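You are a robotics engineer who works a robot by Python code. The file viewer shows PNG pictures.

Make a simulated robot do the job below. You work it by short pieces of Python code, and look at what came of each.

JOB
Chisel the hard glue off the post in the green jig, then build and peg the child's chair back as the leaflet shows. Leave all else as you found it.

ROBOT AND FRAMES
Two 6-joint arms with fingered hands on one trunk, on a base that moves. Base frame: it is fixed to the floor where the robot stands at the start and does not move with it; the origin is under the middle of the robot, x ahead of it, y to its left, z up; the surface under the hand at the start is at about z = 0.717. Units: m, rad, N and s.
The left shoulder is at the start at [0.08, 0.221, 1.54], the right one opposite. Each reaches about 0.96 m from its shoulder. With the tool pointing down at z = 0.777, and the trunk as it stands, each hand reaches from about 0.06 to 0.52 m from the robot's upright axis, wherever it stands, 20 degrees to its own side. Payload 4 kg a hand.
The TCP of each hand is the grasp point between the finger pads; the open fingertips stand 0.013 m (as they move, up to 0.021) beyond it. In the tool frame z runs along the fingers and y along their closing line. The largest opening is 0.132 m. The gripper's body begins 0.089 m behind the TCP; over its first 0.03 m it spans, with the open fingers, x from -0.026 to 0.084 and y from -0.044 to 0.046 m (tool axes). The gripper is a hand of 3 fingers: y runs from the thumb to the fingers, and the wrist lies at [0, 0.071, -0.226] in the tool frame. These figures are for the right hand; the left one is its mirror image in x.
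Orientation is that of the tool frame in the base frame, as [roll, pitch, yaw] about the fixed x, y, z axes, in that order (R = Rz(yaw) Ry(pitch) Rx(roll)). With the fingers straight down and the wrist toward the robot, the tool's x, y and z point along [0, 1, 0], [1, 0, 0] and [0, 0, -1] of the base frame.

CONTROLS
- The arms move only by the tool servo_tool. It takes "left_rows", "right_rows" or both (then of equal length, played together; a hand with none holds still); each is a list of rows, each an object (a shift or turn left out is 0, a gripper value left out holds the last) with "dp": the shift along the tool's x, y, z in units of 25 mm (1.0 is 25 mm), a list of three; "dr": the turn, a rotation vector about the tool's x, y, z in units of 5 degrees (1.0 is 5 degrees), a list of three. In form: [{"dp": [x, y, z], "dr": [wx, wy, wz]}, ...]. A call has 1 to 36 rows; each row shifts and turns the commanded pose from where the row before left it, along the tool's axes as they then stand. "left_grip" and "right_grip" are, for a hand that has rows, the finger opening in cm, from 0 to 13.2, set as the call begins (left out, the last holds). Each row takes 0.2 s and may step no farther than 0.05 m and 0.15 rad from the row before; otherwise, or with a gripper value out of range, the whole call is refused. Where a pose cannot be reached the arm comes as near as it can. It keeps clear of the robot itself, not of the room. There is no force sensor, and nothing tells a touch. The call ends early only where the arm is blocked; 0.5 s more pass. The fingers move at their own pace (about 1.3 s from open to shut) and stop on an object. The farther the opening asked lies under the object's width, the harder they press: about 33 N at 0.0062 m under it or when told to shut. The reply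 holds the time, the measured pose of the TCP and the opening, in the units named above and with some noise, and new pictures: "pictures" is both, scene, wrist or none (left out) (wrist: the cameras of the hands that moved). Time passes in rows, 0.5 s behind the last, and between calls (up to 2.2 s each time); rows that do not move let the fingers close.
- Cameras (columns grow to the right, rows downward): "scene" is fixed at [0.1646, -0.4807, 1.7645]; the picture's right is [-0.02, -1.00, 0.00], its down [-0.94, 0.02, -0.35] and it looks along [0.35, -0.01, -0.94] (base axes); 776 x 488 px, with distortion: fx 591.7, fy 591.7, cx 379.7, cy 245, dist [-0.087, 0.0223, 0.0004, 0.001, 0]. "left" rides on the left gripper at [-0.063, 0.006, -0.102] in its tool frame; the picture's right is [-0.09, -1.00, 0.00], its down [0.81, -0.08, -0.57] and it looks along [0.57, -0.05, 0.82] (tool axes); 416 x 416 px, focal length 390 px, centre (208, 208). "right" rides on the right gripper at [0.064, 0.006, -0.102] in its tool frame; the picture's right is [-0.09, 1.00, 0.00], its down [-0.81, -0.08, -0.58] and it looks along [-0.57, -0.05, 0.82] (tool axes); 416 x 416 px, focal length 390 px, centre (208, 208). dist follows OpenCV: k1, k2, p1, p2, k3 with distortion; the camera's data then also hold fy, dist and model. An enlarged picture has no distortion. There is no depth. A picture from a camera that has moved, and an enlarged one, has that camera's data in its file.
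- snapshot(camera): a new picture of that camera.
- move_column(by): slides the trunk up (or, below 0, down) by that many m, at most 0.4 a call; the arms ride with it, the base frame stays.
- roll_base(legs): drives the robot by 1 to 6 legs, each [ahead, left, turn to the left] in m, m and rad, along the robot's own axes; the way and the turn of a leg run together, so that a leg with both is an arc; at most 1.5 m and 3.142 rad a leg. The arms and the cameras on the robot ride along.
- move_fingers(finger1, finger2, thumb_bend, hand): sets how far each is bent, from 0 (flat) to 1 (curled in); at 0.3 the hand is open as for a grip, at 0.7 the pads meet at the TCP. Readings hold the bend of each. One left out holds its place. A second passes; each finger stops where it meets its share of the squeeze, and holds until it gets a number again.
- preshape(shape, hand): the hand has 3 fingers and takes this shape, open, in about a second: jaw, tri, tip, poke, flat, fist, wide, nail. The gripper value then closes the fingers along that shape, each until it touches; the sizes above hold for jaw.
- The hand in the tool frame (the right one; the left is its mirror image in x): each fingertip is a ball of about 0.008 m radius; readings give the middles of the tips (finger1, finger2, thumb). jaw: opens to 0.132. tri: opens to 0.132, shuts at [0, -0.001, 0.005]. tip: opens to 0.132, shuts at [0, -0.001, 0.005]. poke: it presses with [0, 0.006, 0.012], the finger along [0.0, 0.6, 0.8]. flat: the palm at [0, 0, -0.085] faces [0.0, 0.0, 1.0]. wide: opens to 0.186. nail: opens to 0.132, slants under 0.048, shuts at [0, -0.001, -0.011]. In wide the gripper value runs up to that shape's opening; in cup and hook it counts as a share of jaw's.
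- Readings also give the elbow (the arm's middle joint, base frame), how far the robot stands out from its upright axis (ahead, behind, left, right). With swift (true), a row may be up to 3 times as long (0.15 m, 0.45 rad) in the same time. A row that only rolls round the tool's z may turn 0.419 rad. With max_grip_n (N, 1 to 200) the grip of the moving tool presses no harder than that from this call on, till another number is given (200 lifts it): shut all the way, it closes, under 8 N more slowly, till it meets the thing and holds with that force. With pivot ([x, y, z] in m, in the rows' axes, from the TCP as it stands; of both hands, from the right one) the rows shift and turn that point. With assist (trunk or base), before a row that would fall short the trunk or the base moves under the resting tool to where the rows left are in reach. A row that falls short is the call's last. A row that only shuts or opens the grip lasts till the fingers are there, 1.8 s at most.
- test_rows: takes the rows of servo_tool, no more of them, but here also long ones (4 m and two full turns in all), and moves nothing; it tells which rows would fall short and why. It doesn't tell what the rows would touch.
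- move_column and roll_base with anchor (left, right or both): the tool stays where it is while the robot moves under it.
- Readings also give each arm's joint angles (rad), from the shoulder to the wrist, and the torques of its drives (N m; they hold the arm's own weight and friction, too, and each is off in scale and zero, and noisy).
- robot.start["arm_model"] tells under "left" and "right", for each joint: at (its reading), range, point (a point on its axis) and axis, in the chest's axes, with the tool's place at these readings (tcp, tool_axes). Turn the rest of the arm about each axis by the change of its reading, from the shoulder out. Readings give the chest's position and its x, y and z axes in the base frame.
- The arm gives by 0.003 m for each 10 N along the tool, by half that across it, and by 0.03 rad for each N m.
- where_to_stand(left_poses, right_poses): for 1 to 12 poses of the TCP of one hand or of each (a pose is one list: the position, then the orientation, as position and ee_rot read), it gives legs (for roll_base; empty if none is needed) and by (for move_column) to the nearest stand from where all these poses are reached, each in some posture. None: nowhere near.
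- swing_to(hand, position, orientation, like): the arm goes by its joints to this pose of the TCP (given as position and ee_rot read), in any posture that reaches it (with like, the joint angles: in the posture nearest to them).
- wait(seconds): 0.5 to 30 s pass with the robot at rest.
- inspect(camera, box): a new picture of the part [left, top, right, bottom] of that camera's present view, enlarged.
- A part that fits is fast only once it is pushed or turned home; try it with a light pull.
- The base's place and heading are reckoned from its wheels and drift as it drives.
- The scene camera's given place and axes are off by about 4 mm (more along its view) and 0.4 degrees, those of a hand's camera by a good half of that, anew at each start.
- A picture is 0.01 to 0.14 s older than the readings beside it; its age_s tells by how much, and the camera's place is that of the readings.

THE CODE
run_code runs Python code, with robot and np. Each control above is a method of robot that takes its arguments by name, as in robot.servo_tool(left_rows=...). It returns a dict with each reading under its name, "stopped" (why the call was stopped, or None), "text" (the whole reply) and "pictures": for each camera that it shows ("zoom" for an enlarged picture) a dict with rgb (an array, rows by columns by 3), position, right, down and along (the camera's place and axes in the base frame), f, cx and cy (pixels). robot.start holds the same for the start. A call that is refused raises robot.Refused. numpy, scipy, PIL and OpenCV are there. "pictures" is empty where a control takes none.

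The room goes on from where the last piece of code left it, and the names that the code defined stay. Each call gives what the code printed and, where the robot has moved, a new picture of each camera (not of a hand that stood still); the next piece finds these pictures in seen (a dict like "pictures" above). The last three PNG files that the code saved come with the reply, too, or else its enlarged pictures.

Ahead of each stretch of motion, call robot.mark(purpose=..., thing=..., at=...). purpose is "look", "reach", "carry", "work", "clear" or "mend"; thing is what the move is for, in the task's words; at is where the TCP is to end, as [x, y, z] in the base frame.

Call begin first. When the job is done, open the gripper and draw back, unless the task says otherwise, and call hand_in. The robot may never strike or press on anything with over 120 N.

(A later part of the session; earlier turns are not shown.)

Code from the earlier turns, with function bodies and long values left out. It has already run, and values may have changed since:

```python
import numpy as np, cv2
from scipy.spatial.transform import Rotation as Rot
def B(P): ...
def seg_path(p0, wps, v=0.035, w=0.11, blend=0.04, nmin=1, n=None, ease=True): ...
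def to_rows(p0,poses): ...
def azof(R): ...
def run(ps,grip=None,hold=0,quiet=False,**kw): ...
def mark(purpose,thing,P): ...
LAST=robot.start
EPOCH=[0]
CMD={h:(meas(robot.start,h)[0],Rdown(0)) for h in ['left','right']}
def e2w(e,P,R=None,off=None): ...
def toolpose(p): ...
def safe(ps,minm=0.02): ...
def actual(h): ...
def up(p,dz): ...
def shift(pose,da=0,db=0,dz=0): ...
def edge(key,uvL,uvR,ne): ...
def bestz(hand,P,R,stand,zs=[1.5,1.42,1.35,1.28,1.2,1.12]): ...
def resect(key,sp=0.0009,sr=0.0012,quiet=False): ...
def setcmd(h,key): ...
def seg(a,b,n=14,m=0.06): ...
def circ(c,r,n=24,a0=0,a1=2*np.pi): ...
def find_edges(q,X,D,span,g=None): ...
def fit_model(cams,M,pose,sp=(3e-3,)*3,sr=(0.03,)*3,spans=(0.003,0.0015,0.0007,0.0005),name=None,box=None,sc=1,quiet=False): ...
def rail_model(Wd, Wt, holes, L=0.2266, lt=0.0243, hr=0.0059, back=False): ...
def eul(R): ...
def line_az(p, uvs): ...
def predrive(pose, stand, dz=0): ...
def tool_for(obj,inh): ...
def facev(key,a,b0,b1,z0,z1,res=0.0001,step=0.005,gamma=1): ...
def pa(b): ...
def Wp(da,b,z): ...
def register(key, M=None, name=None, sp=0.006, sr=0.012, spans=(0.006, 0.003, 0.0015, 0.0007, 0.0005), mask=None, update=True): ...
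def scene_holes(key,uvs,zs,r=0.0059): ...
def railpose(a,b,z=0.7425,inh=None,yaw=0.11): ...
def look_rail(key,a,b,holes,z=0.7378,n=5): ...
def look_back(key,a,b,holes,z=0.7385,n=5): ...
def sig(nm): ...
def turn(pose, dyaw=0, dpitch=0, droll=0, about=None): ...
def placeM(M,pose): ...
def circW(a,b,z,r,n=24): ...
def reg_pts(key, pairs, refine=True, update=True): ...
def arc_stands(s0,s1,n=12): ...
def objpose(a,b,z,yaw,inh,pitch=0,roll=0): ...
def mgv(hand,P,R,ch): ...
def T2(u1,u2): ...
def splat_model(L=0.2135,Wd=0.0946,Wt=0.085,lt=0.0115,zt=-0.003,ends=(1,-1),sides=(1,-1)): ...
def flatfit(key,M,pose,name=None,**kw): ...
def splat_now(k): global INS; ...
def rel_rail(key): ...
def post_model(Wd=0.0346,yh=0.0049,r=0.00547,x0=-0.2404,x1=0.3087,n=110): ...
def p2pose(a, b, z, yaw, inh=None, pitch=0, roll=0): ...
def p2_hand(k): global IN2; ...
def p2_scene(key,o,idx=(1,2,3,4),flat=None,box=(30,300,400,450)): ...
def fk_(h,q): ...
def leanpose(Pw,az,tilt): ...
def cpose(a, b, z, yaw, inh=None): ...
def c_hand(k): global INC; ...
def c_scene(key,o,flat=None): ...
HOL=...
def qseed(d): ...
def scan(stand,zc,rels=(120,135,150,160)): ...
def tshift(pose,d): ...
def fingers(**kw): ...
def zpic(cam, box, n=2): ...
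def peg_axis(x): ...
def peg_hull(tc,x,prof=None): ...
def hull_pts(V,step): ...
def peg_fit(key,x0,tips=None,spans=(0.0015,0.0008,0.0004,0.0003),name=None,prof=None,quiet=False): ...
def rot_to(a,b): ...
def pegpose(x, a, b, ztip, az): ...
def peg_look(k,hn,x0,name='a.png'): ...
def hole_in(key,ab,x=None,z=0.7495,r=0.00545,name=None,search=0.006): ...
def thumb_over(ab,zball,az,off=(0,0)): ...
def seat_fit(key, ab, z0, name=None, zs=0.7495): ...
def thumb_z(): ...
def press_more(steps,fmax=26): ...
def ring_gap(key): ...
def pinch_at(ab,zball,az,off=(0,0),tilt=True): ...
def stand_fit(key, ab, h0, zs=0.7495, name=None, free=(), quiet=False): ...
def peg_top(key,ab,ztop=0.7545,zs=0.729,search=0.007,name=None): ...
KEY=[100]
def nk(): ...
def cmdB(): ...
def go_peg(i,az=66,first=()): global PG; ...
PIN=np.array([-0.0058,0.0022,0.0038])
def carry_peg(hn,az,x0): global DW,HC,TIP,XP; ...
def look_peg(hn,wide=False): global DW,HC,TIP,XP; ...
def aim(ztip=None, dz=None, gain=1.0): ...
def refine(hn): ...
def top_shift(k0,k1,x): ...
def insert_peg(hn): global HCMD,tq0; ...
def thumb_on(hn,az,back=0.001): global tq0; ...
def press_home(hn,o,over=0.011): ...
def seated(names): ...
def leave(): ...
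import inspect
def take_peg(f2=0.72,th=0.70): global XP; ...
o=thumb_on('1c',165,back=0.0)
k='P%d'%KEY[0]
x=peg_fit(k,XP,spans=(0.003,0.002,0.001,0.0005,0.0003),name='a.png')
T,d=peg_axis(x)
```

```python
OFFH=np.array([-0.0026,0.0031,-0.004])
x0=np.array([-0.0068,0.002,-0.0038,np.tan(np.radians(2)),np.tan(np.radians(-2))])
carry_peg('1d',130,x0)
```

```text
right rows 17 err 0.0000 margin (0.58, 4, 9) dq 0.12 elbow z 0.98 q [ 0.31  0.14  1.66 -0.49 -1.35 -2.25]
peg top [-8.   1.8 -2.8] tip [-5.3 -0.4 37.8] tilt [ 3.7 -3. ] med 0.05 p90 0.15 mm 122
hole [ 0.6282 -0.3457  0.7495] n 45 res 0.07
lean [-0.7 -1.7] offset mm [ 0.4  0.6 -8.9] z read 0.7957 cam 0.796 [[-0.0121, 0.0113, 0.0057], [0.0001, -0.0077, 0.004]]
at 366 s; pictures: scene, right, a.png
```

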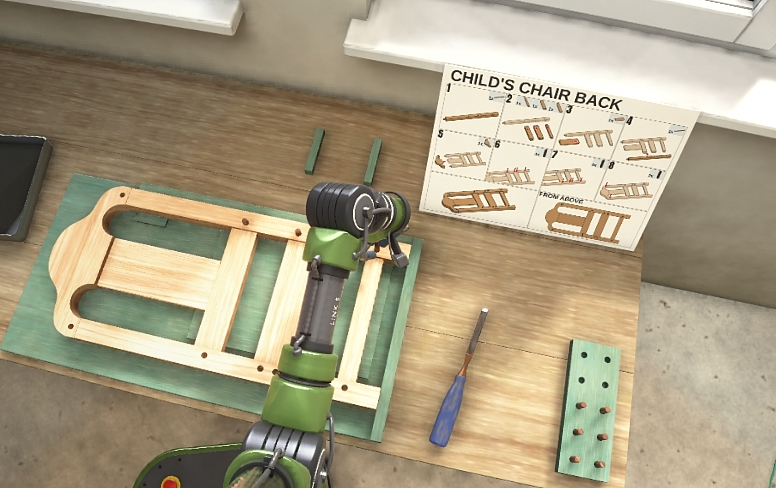

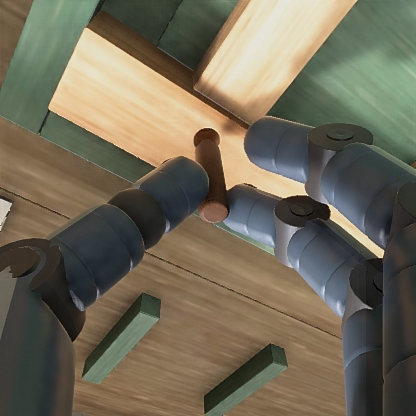

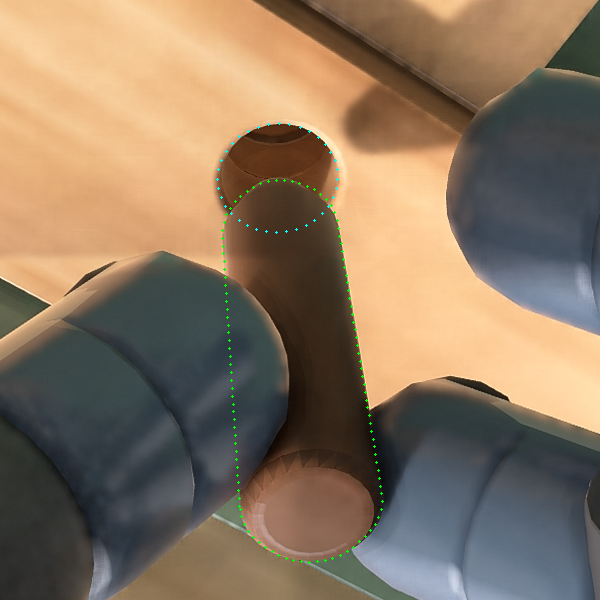

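```python
insert_peg('1d')
o=thumb_on('1d',130,back=0.0)
```

```text
right rows 5 err 0.0000 margin (0.67, 4, 0) dq 0.03 elbow z 0.98 q [ 0.33  0.13  1.63 -0.46 -1.3  -2.23]
stage 1: F [-0.7  0.5  1.8] peg moved in hand 0.0 mm (match 0.92)
stage 2: F [-0.2 -0.1  0.7] peg moved in hand 0.1 mm (match 0.86)
cmd - nominal [-1.6  3.  -3.8]
right rows 8 err 0.0000 margin (0.64, 4, 6) dq 0.04 elbow z 0.98 q [ 0.23  0.13  1.65 -0.57 -1.37 -2.18]
hole [ 0.6298 -0.3464  0.7495] n 72 res 0.15
thumb - hole [-1.   1.4 34.2]
at 370 s; pictures: scene, right, a.png
```

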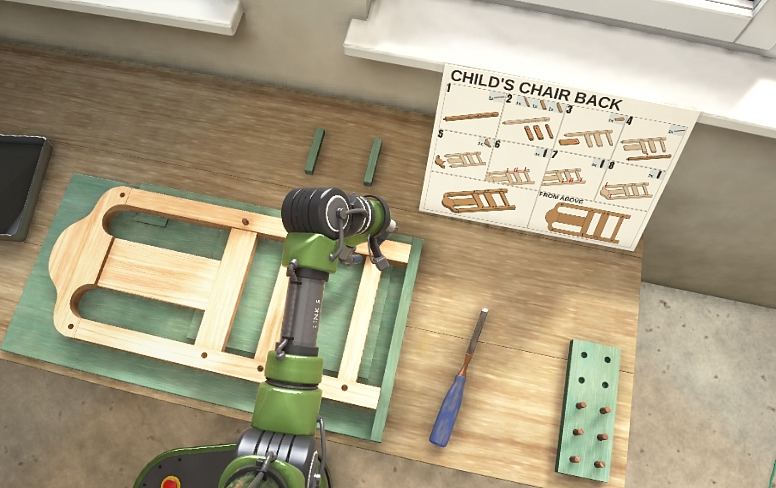

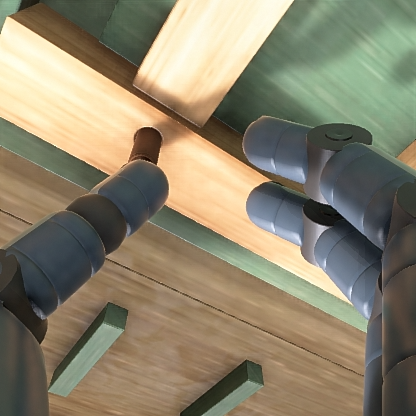

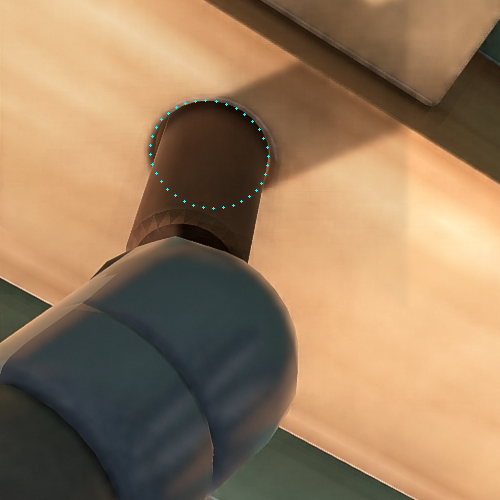

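```python
F,X=press_home('1d',o,over=0.013)
```

```text
right rows 7 err 0.0000 margin (0.65, 4, 0) dq 0.03 elbow z 0.98 q [ 0.24  0.12  1.58 -0.58 -1.31 -2.14]
F [ 1.1 -2.5 22.6] thumb [ 0.6278 -0.3446  0.7735] z read 0.7756
at 372 s; pictures: scene, right, a.png
```

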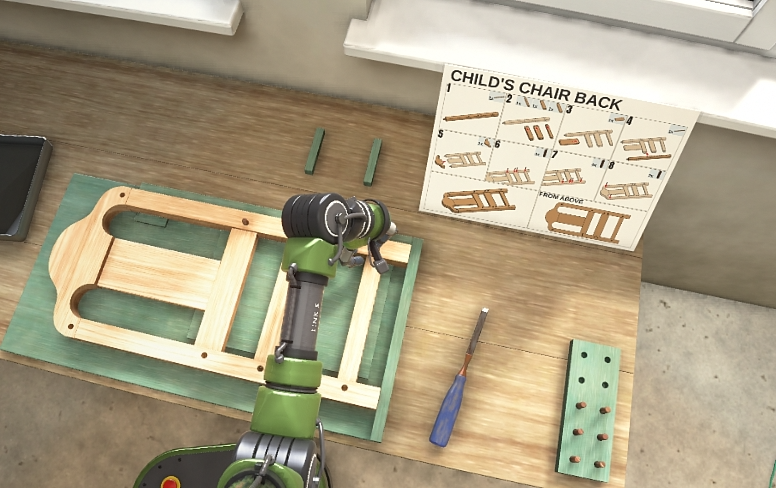

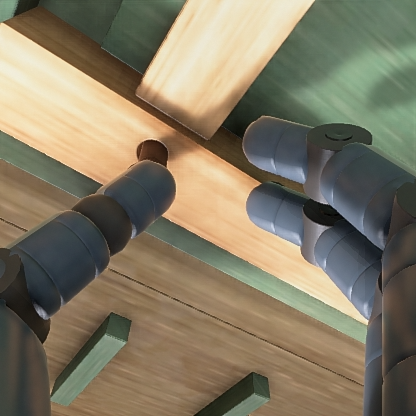

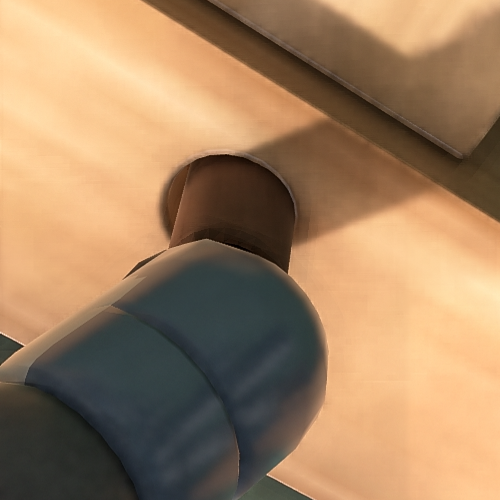

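```python
go_peg(8,64,first=leave())
seated(['1a','1b','1c','1d'])
```

```text
right rows 14 err 0.0000 margin (0.47, 0, 13) dq 0.11 elbow z 0.97 q [ 1.39  0.15  1.6  -0.48 -1.36 -2.16]
peg at [ 0.3363 -0.7445] res 0.27 51
to go [ -7.5   1.2 -28.5] z read 0.7775 cam 0.7789
1a proud 12.8 mm, side 0.4, res 0.05
1b proud 14.1 mm, side -0.4, res 0.06
1c proud 14.4 mm, side -0.4, res 0.03
1d proud 12.3 mm, side -0.6, res 0.06
at 376 s; pictures: scene, right, a.png, b.png
```

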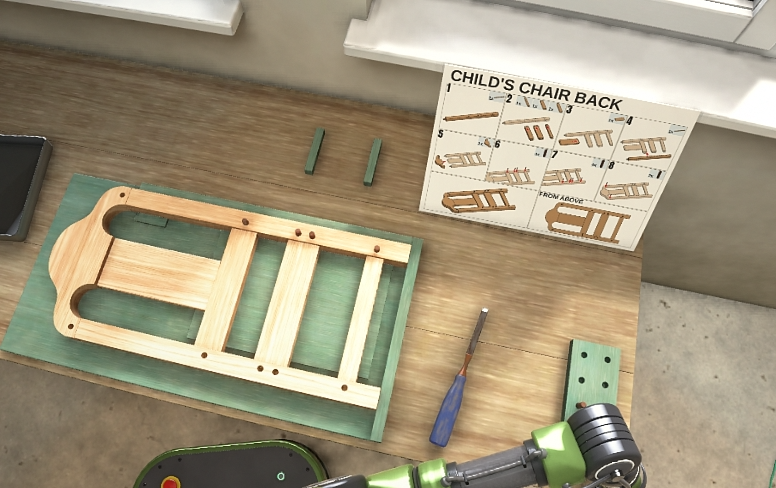

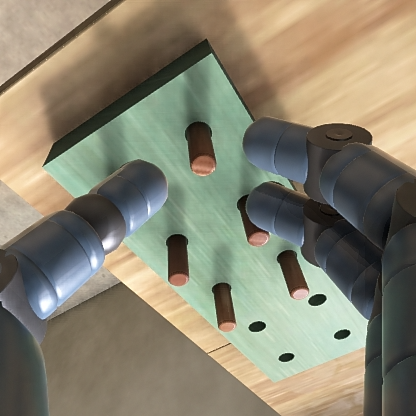

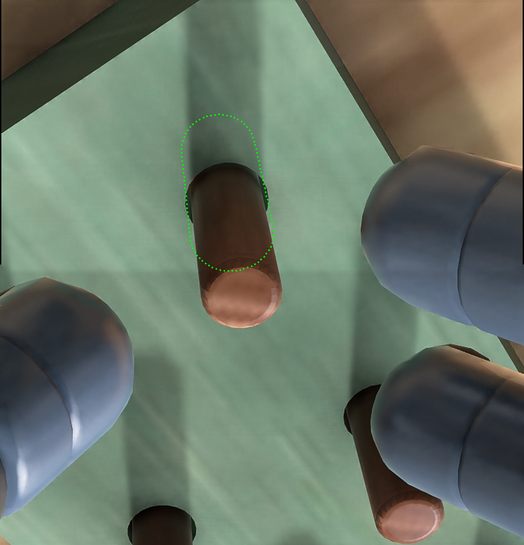

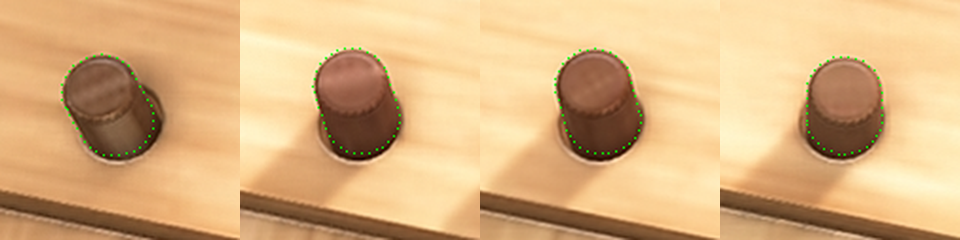

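```python
k='P%d'%KEY[0]
y,e=peg_top(k,np.array([0.3445,-0.745]),search=0.003,name='a.png'); tp=toolpose(k); d=np.r_[y,0.7545-0.0075]-B(tp[0]+tp[1]@PIN); print(d*1000)
```

```text
peg at [ 0.3437 -0.7478] res 0.02 50
[ -0.0575  -2.1873 -28.5387]
at 376 s; pictures: a.png
```

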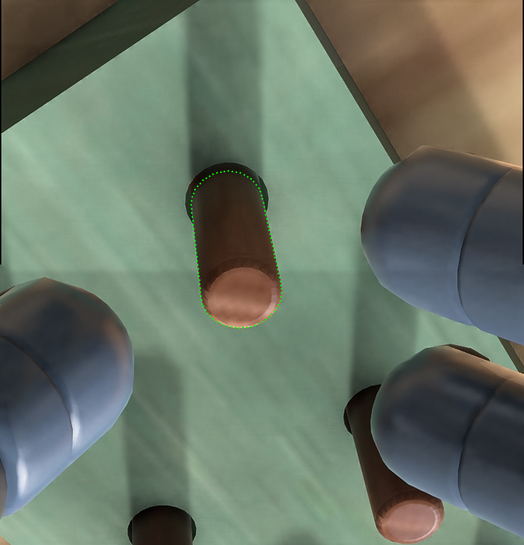

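```python
PG.update(d=d,y=y,e=e)
peg_top.__defaults__=(0.7545,0.729,0.0042,None)
take_peg()
# path check only
x0=np.array([-0.006,0.0025,-0.004,np.tan(np.radians(2.5)),np.tan(np.radians(-3))])
for hn,azs in (('2a',(150,165,175,185)),('2b',(130,145,160)),('2c',(155,165,170,175)),('2d',(90,100,112,125))):
    for az in azs:
        hov=pegpose(x0,*HOL[hn],0.7595,az)
        try:
            print(hn,az,end=' '); safe({'right':seg_path(CMD['right'],[up(CMD['right'],0.04),up(hov,0.02),hov],v=0.045,w=0.13)})
        except Exception as ex: print(ex)
```

```text
right rows 4 err 0.0000 margin (0.47, 0, 3) dq 0.03 elbow z 0.98 q [ 1.4   0.14  1.53 -0.49 -1.28 -2.13]
peg at [ 0.3419 -0.7466] res 0.05 65
peg - pinch (tool) [ 1.6  0.7 -2.2] z read 0.7484 cam 0.7482
tips [[0.0123, 0.0195, 0.0047], [-0.011, 0.0104, 0.0048], [0.0002, -0.0102, 0.0052]] bend [0.63, 0.69, 0.7] stopped None t 378.3
nominal [-4.6  3.5 -5.8] [ 2.6 -5. ]
2a 150 right rows 18 err 0.0000 margin (0.26, 2, 11) dq 0.21 elbow z 0.97 q [-0.59 -0.24  2.08 -0.64 -1.67 -1.81]
2a 165 right rows 18 err 0.0000 margin (0.24, 2, 11) dq 0.21 elbow z 0.97 q [-0.56 -0.28  2.11 -0.56 -1.51 -2.04]
2a 175 right rows 18 err 0.0000 margin (0.24, 2, 11) dq 0.21 elbow z 0.97 q [-0.53 -0.3   2.12 -0.49 -1.41 -2.2 ]
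2a 185 right rows 20 err 0.0000 margin (0.23, 2, 12) dq 0.19 elbow z 0.97 q [-0.5  -0.31  2.13 -0.4  -1.32 -2.39]
2b 130 right rows 15 err 0.0000 margin (0.26, 2, 10) dq 0.22 elbow z 0.97 q [-0.34 -0.39  2.19 -0.65 -1.7  -1.71]
2b 145 right rows 15 err 0.0000 margin (0.24, 2, 10) dq 0.22 elbow z 0.97 q [-0.31 -0.43  2.22 -0.59 -1.53 -1.93]
2b 160 right rows 16 err 0.0000 margin (0.23, 2, 11) dq 0.20 elbow z 0.97 q [-0.26 -0.46  2.24 -0.49 -1.36 -2.19]
2c 155 right rows 16 err 0.0000 margin (0.23, 2, 11) dq 0.19 elbow z 0.97 q [-0.17 -0.49  2.26 -0.49 -1.34 -2.19]
2c 165 right rows 17 err 0.0000 margin (0.22, 2, 13) dq 0.17 elbow z 0.97 q [-0.13 -0.51  2.27 -0.4  -1.24 -2.39]
2c 170 right rows 18 err 0.0000 margin (0.22, 2, 13) dq 0.16 elbow z 0.97 q [-0.1  -0.51  2.27 -0.34 -1.2  -2.49]
2c 175 right rows 18 err 0.0000 margin (0.22, 2, 13) dq 0.16 elbow z 0.97 q [-0.08 -0.52  2.27 -0.28 -1.17 -2.61]
2d 90 right rows 12 err 0.0000 margin (0.21, 4, 10) dq 0.20 elbow z 0.97 q [ 0.23 -0.44  2.22 -0.66 -1.77 -1.6 ]
2d 100 right rows 12 err 0.0000 margin (0.28, 2, 10) dq 0.20 elbow z 0.97 q [ 0.24 -0.46  2.24 -0.64 -1.65 -1.74]
2d 112 right rows 12 err 0.0000 margin (0.26, 2, 9) dq 0.20 elbow z 0.97 q [ 0.27 -0.5   2.26 -0.59 -1.5  -1.93]
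2d 125 right rows 12 err 0.0000 margin (0.24, 2, 10) dq 0.19 elbow z 0.97 q [ 0.32 -0.53  2.28 -0.51 -1.35 -2.15]
at 378 s; pictures: scene, right, a.png
```

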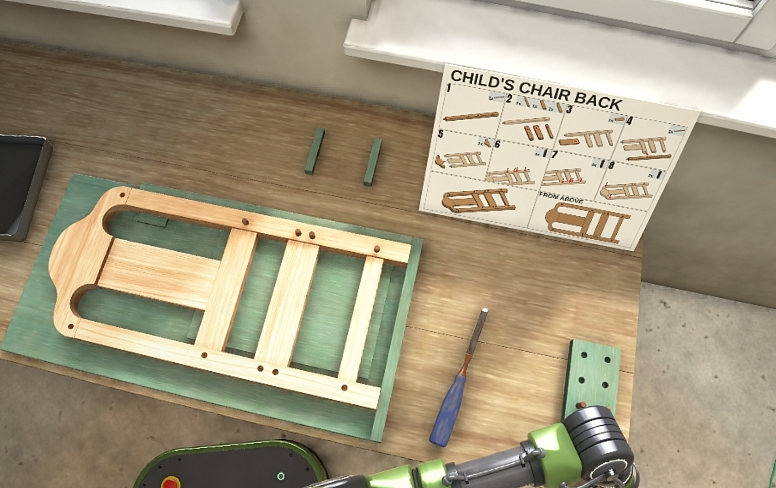

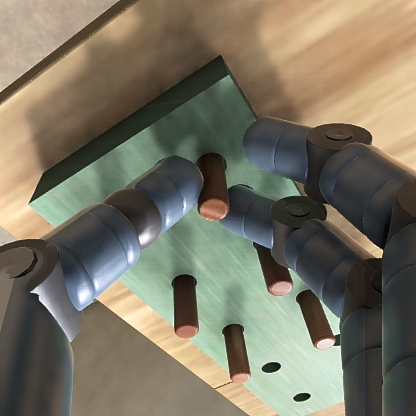

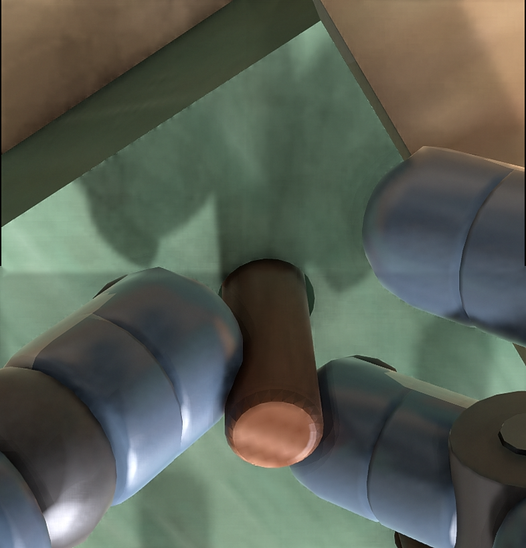

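```python
OFFH=np.array([-0.001,0.002,-0.003])
x0=np.array([-0.004,0.0025,-0.0065,np.tan(np.radians(2)),np.tan(np.radians(-3))])
carry_peg('2a',168,x0)
```

```text
right rows 21 err 0.0000 margin (0.22, 2, 14) dq 0.22 elbow z 0.97 q [-0.57 -0.27  2.09 -0.55 -1.48 -2.07]
peg top [-5.1  3.4 -5.3] tip [-2.9  0.7 35.4] tilt [ 3.1 -3.9] med 0.03 p90 0.13 mm 133
hole [ 0.3743 -0.0984  0.7495] n 72 res 0.31
lean [-0.2  0.1] offset mm [ 21.7 387.4 -31.4] z read 0.8164 cam 0.8159 [[-0.0123, 0.0112, 0.0055], [0.0005, -0.0088, 0.0039]]
at 382 s; pictures: scene, right, a.png
```

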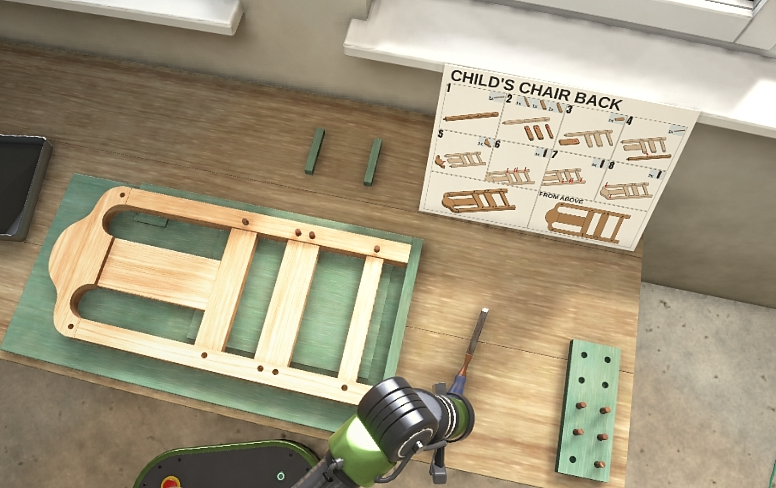

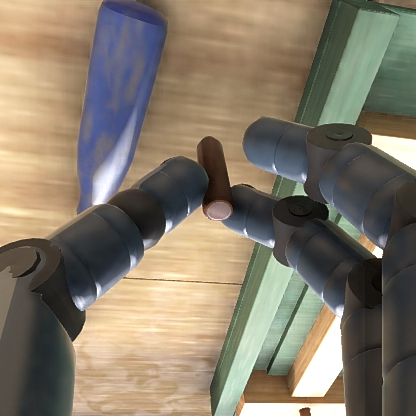

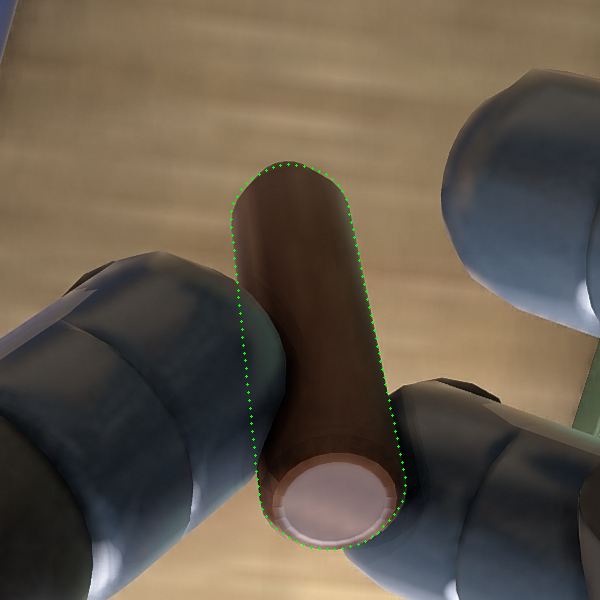

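```python
print(LAST['stopped']); print(LAST['text']); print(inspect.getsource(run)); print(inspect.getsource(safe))
print(B(e2w(EPOCH[0],*CMD['right'])[0]))
```

```text
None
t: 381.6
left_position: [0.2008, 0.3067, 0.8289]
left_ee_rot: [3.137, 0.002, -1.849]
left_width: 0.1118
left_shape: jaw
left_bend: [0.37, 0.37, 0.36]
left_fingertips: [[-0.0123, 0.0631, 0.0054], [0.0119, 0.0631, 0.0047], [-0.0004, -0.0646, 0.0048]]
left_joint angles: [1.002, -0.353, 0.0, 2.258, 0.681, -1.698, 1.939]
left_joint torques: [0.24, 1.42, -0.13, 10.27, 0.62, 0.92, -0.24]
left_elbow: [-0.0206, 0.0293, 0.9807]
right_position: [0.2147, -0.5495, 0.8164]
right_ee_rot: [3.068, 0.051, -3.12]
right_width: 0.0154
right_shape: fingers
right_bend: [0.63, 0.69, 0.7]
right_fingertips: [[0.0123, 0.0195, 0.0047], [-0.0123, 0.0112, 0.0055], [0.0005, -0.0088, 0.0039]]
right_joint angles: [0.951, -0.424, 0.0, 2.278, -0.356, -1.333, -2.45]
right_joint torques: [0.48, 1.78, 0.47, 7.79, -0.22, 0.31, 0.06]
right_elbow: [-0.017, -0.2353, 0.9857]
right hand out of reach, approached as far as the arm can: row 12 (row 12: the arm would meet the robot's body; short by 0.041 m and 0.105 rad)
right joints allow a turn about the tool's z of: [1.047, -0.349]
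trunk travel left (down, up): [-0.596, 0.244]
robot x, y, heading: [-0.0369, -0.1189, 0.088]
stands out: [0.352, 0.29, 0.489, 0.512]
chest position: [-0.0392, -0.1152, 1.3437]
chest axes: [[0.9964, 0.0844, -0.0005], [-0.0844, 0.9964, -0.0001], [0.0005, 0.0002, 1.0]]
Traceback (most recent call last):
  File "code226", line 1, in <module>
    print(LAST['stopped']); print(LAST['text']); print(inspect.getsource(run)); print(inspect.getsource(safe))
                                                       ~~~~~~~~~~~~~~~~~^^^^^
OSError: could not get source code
at 382 s; pictures: none, as the robot has not moved
```

```python
import dis
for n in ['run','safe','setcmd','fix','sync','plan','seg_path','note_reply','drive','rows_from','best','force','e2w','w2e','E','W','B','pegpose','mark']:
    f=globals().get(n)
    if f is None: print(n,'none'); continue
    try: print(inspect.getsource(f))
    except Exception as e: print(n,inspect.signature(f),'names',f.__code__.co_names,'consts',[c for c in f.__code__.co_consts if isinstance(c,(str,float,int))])
print(CMD['right'][0],LAST['right_position'],Rot.from_matrix(CMD['right'][1]).as_euler('xyz'))
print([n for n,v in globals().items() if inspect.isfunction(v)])
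```

```text
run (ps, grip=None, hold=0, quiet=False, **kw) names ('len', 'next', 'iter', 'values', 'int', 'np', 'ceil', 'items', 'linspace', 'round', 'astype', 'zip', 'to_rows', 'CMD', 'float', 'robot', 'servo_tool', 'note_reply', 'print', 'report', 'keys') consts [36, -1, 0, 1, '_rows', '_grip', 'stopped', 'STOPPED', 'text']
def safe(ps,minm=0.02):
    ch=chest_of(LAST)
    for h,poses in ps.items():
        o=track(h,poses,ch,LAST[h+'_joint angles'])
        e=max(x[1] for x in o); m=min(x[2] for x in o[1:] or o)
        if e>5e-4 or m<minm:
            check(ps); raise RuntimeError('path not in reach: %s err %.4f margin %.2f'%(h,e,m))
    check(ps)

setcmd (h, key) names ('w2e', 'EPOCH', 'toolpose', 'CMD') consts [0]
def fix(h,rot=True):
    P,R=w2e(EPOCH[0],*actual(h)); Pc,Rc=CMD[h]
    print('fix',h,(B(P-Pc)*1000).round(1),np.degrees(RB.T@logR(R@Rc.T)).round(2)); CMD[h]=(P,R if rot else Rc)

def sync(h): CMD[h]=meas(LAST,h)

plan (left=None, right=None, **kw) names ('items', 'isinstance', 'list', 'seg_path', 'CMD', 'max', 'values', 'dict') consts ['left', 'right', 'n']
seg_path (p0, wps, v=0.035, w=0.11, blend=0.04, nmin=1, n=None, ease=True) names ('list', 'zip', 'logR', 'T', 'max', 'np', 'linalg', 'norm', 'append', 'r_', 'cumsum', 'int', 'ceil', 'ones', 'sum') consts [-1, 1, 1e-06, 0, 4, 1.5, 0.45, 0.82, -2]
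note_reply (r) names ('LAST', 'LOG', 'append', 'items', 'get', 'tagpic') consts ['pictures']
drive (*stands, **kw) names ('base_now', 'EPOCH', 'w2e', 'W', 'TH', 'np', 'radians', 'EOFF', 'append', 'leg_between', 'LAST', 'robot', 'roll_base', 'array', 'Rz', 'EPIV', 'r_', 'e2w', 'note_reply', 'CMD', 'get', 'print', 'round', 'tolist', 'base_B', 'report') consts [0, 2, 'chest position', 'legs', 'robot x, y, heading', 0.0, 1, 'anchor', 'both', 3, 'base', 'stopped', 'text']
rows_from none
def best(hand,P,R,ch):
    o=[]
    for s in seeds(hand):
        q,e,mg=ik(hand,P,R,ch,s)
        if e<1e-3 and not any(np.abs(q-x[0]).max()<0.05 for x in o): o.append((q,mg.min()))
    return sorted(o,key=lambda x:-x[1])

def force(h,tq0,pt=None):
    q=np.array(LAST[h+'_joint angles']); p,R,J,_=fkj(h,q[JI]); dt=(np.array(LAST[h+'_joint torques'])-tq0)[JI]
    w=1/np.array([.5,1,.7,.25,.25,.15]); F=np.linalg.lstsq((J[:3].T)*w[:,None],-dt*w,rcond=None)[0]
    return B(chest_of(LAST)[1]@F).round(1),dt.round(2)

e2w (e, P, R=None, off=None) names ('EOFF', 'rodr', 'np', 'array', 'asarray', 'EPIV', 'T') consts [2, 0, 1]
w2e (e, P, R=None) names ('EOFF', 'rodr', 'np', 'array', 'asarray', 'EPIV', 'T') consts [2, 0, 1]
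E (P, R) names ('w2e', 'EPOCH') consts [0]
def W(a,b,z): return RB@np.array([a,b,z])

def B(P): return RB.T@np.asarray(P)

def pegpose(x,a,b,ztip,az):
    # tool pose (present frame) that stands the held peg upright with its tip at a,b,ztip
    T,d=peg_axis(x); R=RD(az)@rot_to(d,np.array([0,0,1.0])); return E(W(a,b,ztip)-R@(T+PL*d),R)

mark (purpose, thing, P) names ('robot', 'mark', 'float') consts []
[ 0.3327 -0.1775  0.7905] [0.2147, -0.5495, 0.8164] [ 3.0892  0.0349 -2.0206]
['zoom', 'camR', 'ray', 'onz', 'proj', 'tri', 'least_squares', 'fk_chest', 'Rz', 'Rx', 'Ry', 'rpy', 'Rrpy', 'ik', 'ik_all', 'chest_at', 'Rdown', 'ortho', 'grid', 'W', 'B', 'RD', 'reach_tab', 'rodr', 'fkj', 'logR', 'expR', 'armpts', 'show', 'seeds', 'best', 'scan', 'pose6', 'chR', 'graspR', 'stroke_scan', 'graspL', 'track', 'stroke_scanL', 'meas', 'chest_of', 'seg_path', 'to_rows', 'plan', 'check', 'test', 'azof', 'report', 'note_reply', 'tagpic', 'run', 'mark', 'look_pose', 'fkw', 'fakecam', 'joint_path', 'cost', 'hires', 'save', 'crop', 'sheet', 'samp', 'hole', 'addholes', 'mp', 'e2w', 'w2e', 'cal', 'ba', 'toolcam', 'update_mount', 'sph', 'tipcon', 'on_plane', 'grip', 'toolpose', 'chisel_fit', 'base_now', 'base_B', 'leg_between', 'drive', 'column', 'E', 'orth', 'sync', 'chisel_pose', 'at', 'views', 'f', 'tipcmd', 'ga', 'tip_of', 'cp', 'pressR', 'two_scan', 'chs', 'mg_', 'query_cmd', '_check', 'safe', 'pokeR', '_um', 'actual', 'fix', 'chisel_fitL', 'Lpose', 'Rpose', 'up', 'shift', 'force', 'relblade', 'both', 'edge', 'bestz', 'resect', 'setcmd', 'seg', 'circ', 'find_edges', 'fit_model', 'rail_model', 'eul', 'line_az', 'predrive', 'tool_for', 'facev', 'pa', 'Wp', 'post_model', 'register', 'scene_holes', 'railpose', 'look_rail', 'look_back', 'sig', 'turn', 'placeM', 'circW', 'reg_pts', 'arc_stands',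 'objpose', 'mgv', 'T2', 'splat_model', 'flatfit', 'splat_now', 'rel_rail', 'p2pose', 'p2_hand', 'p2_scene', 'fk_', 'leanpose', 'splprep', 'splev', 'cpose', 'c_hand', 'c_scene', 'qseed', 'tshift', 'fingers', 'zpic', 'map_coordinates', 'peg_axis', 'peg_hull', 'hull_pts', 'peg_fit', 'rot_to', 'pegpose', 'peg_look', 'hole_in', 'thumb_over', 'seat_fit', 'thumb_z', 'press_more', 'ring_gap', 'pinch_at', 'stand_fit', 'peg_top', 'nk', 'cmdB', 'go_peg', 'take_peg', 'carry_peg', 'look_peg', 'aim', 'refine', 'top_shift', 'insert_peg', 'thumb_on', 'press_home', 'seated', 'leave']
at 382 s; pictures: none, as the robot has not moved
```

```python
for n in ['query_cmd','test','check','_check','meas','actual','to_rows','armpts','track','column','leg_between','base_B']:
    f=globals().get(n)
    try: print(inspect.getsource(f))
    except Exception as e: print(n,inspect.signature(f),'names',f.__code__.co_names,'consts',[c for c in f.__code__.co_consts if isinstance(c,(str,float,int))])
r=robot.test_rows(right_rows=[{'dp':[0,0,0]}]); print(r['text'] if isinstance(r,dict) and 'text' in r else r)
```

```text
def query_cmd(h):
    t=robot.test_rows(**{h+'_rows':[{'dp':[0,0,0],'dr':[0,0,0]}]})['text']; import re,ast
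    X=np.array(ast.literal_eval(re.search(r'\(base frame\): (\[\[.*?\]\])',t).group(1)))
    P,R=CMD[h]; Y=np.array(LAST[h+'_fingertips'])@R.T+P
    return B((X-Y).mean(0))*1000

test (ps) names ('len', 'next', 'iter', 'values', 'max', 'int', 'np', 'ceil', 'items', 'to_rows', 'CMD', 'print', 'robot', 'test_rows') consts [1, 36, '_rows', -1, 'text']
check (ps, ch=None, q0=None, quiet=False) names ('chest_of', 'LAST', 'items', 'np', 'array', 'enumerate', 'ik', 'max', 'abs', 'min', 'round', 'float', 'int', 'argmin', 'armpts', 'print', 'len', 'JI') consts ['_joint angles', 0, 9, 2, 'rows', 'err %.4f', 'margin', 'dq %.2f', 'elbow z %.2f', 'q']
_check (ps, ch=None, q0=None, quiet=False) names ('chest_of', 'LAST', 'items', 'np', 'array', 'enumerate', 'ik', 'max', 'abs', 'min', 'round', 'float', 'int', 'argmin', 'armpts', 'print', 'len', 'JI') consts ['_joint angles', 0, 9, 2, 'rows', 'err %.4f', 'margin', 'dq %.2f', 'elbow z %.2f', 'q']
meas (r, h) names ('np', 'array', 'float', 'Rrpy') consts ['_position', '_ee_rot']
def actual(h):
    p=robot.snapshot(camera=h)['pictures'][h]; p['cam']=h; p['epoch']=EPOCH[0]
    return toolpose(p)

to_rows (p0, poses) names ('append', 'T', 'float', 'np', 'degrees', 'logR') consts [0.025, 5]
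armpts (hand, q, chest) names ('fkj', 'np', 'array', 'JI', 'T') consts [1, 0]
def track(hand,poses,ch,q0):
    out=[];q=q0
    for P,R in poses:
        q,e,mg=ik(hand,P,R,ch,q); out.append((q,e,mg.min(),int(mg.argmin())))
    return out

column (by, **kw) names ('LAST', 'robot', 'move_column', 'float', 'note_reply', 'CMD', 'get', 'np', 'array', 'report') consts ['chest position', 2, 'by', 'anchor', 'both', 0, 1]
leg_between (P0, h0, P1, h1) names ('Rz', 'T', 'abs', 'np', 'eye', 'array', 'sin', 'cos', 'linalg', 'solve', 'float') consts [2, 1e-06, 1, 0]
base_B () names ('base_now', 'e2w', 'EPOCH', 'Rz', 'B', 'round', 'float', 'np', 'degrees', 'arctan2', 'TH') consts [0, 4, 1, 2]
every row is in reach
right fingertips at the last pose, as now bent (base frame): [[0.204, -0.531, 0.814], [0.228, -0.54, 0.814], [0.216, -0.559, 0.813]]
at 382 s; pictures: scene
```

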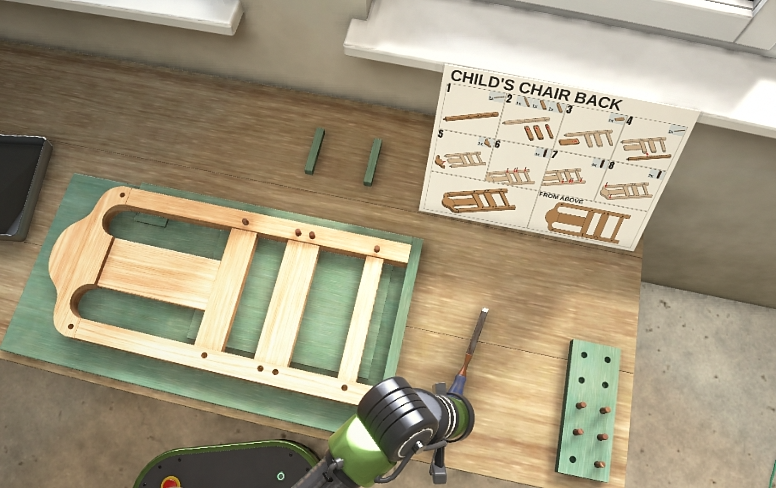

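```python
import re,ast
def true_cmd(h='right'):
    tips=np.array(LAST[h+'_fingertips']).mean(0); A=[];Y=[]
    rng=np.random.default_rng(0)
    for i in range(14):
        d=rng.uniform(-0.25,0.25,3) if i else np.zeros(3)
        t=robot.test_rows(**{h+'_rows':[{'dp':[float(v) for v in d/0.025]}]})['text']
        m=re.search(r'\(base frame\): (\[\[.*?\]\])',t)
        if m: A.append(tips+d); Y.append(np.array(ast.literal_eval(m.group(1))).mean(0))
    A,Y=np.array(A),np.array(Y); R=Rot.align_vectors(Y-Y.mean(0),A-A.mean(0))[0].as_matrix(); P=Y.mean(0)-R@A.mean(0)
    print(len(A),'res',np.abs(A@R.T+P-Y).max().round(4)); return P,R
P,R=true_cmd(); print(P,Rot.from_matrix(R).as_euler('xyz'),LAST['right_position'],LAST['right_ee_rot'])
```

```text
14 res 0.0002
[ 0.2162 -0.551   0.818 ] [ 3.0723  0.0505 -3.1176] [0.2147, -0.5495, 0.8164] [3.068, 0.051, -3.12]
at 382 s; pictures: scene
```

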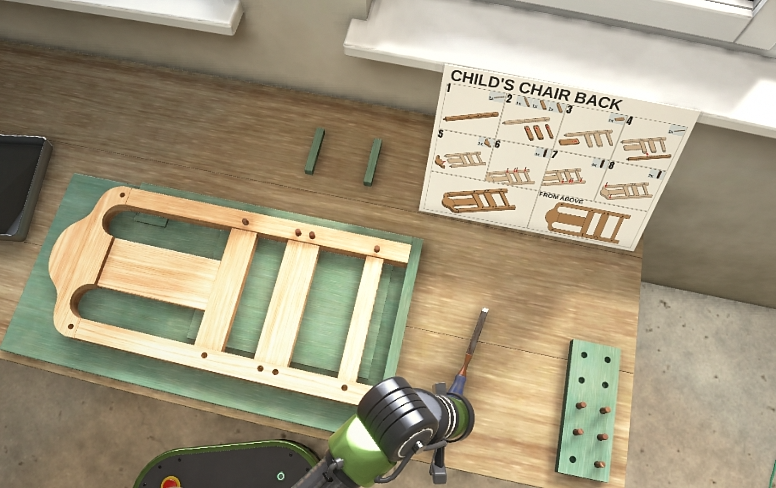

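```python
CMD['right']=(P,R)
def dry(poses):
    rows=to_rows(CMD['right'],poses); t=robot.test_rows(right_rows=rows)['text']; return t.split('right fingertips')[0].strip()
c=CMD['right']; print(B(e2w(EPOCH[0],*c)[0]))
for hn,azs in (('2a',(110,130,150,168)),('2b',(100,120,140,160)),('2c',(80,100,130,165)),('2d',(50,70,90,112))):
    for az in azs:
        via=pegpose(XP,0.47,-0.42,0.78,(az+100)/2); hov=pegpose(XP,*HOL[hn],0.7595,az); via2=pegpose(XP,0.46,HOL[hn][1],0.78,az)
        print(hn,az,dry([via,via2,hov,up(hov,-0.03)])[:330])
```

```text
[ 0.3508 -0.4911  0.818 ]
2a 110 right hand would fall short: row 1, 2, 3, 4 (row 1: the arm would meet the robot's body; short by 0.131 m and 0.0 rad; another posture of the arm reaches the last pose; with assist the robot looks for a place from which the rows are in reach)
2a 130 right hand would fall short: row 1, 2, 3, 4 (row 1: the arm would meet the robot's body; short by 0.131 m and 0.175 rad; another posture of the arm reaches the last pose; with assist the robot looks for a place from which the rows are in reach)
2a 150 right hand would fall short: row 1, 2, 3, 4 (row 1: the arm would meet the robot's body; short by 0.132 m and 0.332 rad; another posture of the arm reaches the last pose; with assist the robot looks for a place from which the rows are in reach)
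2a 168 right hand would fall short: row 1, 2, 3, 4 (row 1: the arm would meet the robot's body; short by 0.131 m and 0.489 rad; another posture of the arm reaches the last pose; with assist the robot looks for a place from which the rows are in reach)
2b 100 right hand would fall short: row 1, 2, 3, 4 (row 1: the arm would meet the robot's body; short by 0.131 m and 0.087 rad; another posture of the arm reaches the last pose; with assist the robot looks for a place from which the rows are in reach)
2b 120 right hand would fall short: row 1, 2, 3, 4 (row 1: the arm would meet the robot's body; short by 0.131 m and 0.087 rad; another posture of the arm reaches the last pose; with assist the robot looks for a place from which the rows are in reach)
2b 140 right hand would fall short: row 1, 2, 3, 4 (row 1: the arm would meet the robot's body; short by 0.132 m and 0.262 rad; another posture of the arm reaches the last pose; with assist the robot looks for a place from which the rows are in reach)
2b 160 right hand would fall short: row 1, 2, 3, 4 (row 1: the arm would meet the robot's body; short by 0.131 m and 0.419 rad; another posture of the arm reaches the last pose; with assist the robot looks for a place from which the rows are in reach)
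2c 80 right hand would fall short: row 1, 2, 3, 4 (row 1: the arm would meet the robot's body; short by 0.131 m and 0.262 rad; the last pose is in reach with the trunk moved by 0.05 m; with assist the robot looks for a place from which the rows are in reach)
2c 100 right hand would fall short: row 1, 2, 3, 4 (row 1: the arm would meet the robot's body; short by 0.131 m and 0.087 rad; another posture of the arm reaches the last pose; with assist the robot looks for a place from which the rows are in reach)
2c 130 right hand would fall short: row 1, 2, 3, 4 (row 1: the arm would meet the robot's body; short by 0.131 m and 0.175 rad; another posture of the arm reaches the last pose; with assist the robot looks for a place from which the rows are in reach)
2c 165 right hand would fall short: row 1, 2, 3, 4 (row 1: the arm would meet the robot's body; short by 0.131 m and 0.454 rad; another posture of the arm reaches the last pose; with assist the robot looks for a place from which the rows are in reach)
2d 50 right hand would fall short: row 1, 2, 3, 4 (row 1: the arm would meet the robot's body; short by 0.132 m and 0.524 rad; the last pose is in reach with the trunk moved by 0.05 m; with assist the robot looks for a place from which the rows are in reach)
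2d 70 right hand would fall short: row 1, 2, 3, 4 (row 1: the arm would meet the robot's body; short by 0.131 m and 0.332 rad; another posture of the arm reaches the last pose; with assist the robot looks for a place from which the rows are in reach)
2d 90 right hand would fall short: row 1, 2, 3, 4 (row 1: the arm would meet the robot's body; short by 0.131 m and 0.175 rad; another posture of the arm reaches the last pose; with assist the robot looks for a place from which the rows are in reach)
2d 112 right hand would fall short: row 1, 2, 3, 4 (row 1: the arm would meet the robot's body; short by 0.131 m and 0.017 rad; the last pose is in reach with the trunk moved by -0.15 m; with assist the robot looks for a place from which the rows are in reach)
at 382 s; pictures: scene
```

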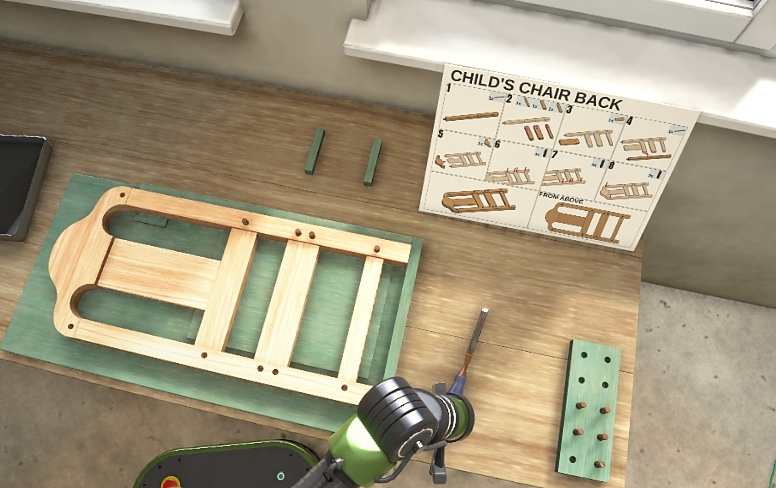

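```python
print(azof(c[1]) if True else 0)
out=shift(c,0.06,-0.05,0)
print(dry([out]))
for hn,azs in (('2a',(130,150,168)),('2b',(120,140,160)),('2c',(100,130,165)),('2d',(70,90,112))):
    for az in azs:
        via=pegpose(XP,0.49,-0.42,0.78,110); hov=pegpose(XP,*HOL[hn],0.7595,az); via2=pegpose(XP,0.46,HOL[hn][1],0.78,az)
        print(hn,az,dry([out,via,via2,hov,up(hov,-0.03)])[:230])
```

```text
105.14586360208827
every row is in reach
2a 130 every row is in reach
2a 150 every row is in reach
2a 168 every row is in reach
2b 120 every row is in reach
2b 140 every row is in reach
2b 160 every row is in reach
2c 100 every row is in reach
2c 130 every row is in reach
2c 165 every row is in reach
2d 70 right hand would fall short: row 3 (row 3: joint 5 at its end (1 is at the shoulder); short by 0.004 m and 0.035 rad; another posture of the arm reaches the last pose; with assist the robot looks for a place from which the rows ar
2d 90 every row is in reach
2d 112 right hand would fall short: row 4, 5 (row 4: the arm would meet the robot's body; short by 0.035 m and 0.0 rad; the last pose is in reach with the trunk moved by -0.15 m; with assist the robot looks for a place from which the row
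at 382 s; pictures: scene
```

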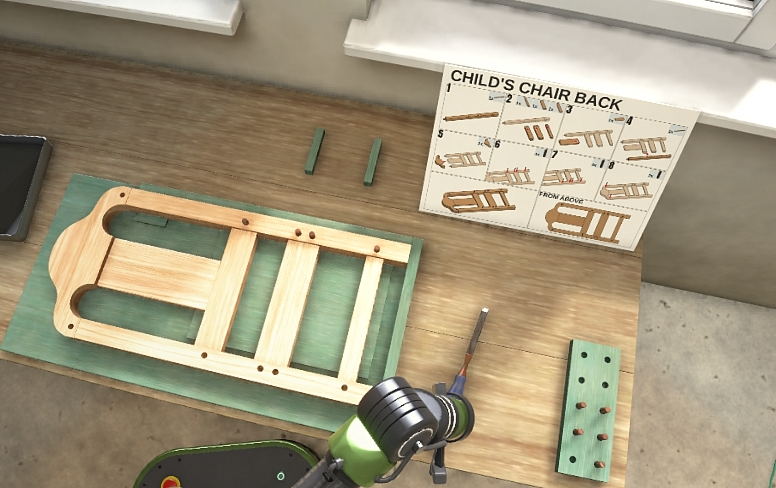

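```python
_safe0=safe
def safe(ps,minm=0.02):
    _safe0(ps,minm)
    kw={h+'_rows':to_rows(CMD[h],p) for h,p in ps.items()}
    if len(next(iter(kw.values())))<=36:
        t=robot.test_rows(**kw)['text']
        if 'every row is in reach' not in t: raise RuntimeError(t[:300])
hn='2a'; az=168; ab=np.array(HOL[hn])+OFFH[:2]; hov=pegpose(XP,*ab,0.7595+OFFH[2],az)
def atB(a,b,z,az_):
    p=pegpose(XP,a,b,0.78,az_); return (np.r_[p[0][:2],z],p[1])
wps=[atB(0.405,-0.495,0.818,107),atB(0.44,-0.41,0.818,116),atB(0.43,-0.26,0.817,140),atB(0.385,-0.135,0.815,163),hov]
path=seg_path(c,wps,v=0.045,w=0.13,blend=0.04); print(len(path),dry(path))
print(np.array([B(e2w(EPOCH[0],*p)[0]) for p in path]).round(3))
```

```text
13 every row is in reach
[[ 0.369 -0.494  0.818]
 [ 0.398 -0.492  0.818]
 [ 0.418 -0.46   0.818]
 [ 0.431 -0.421  0.818]
 [ 0.435 -0.381  0.818]
 [ 0.433 -0.34   0.817]
 [ 0.431 -0.298  0.817]
 [ 0.425 -0.258  0.817]
 [ 0.414 -0.221  0.816]
 [ 0.401 -0.183  0.816]
 [ 0.389 -0.146  0.814]
 [ 0.38  -0.117  0.801]
 [ 0.376 -0.102  0.792]]
at 382 s; pictures: scene
```

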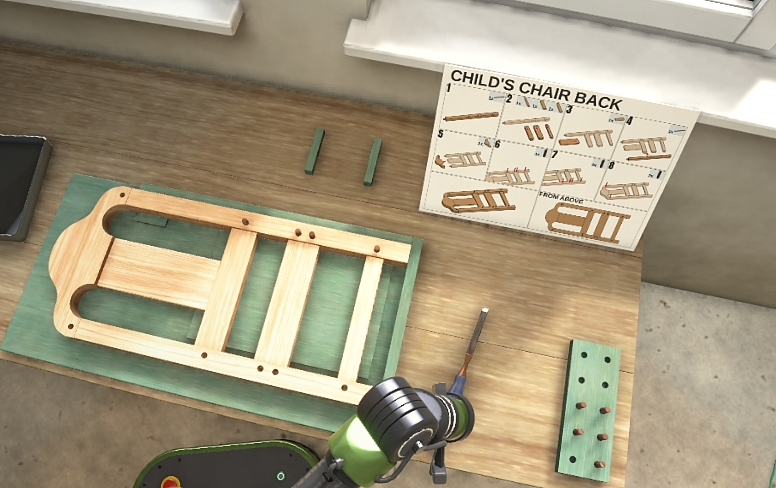

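```python
mark('carry','peg',up(hov,-0.03)[0])
ps={'right':path}; safe(ps); run(ps,quiet=True)
print([l for l in LAST['text'].split('\n') if 'reach' in l])
look_peg(hn,wide=True)
```

```text
right rows 13 err 0.0000 margin (0.33, 2, 0) dq 0.15 elbow z 0.97 q [-0.54 -0.28  2.1  -0.52 -1.46 -2.08]
[]
peg top [-5.1  3.3 -5.5] tip [-2.9  0.5 35.1] tilt [ 3.1 -3.9] med 0.04 p90 0.12 mm 133
hole [ 0.3753 -0.0968  0.7495] n 48 res 0.12
lean [ 0.2 -0. ] offset mm [ 0.2 -1.7 -5.5] z read 0.7895 cam 0.7898 [[-0.0123, 0.0112, 0.0055], [0.0005, -0.0088, 0.0039]]
at 385 s; pictures: scene, right, a.png
```

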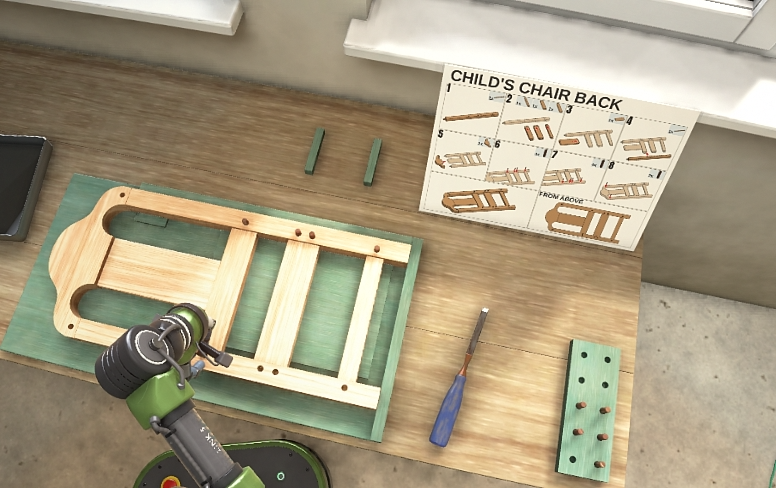

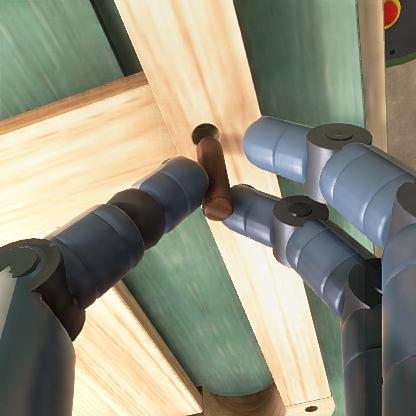

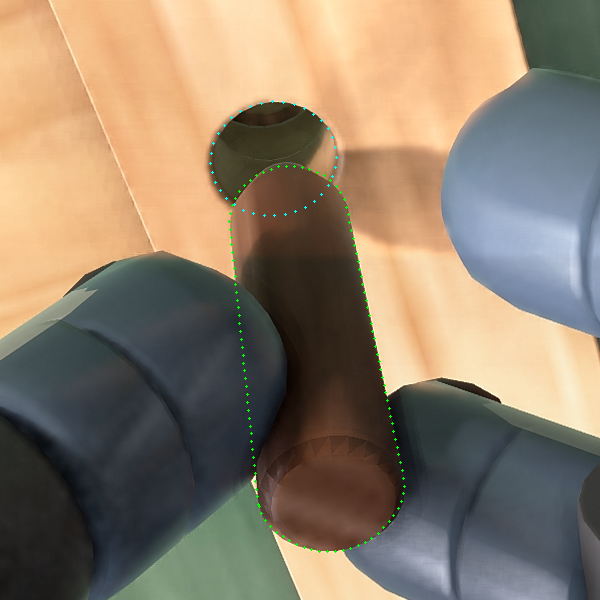

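```python
insert_peg('2a')
o=thumb_on('2a',168,back=0.0)
```

```text
right rows 5 err 0.0000 margin (0.47, 2, 0) dq 0.03 elbow z 0.97 q [-0.53 -0.28  2.07 -0.52 -1.43 -2.07]
stage 1: F [ 0.2  0.7 -0.6] peg moved in hand 0.2 mm (match 0.93)
stage 2: F [-0.9  1.7  2.1] peg moved in hand 0.2 mm (match 0.92)
cmd - nominal [-0.6  0.2  1.7]
right rows 8 err 0.0000 margin (0.47, 2, 5) dq 0.06 elbow z 0.97 q [-0.69 -0.29  2.09 -0.65 -1.54 -1.98]
hole [ 0.3752 -0.0968  0.7495] n 72 res 0.25
thumb - hole [ 0.4 -1.5 37.1]
at 389 s; pictures: scene, right, a.png
```

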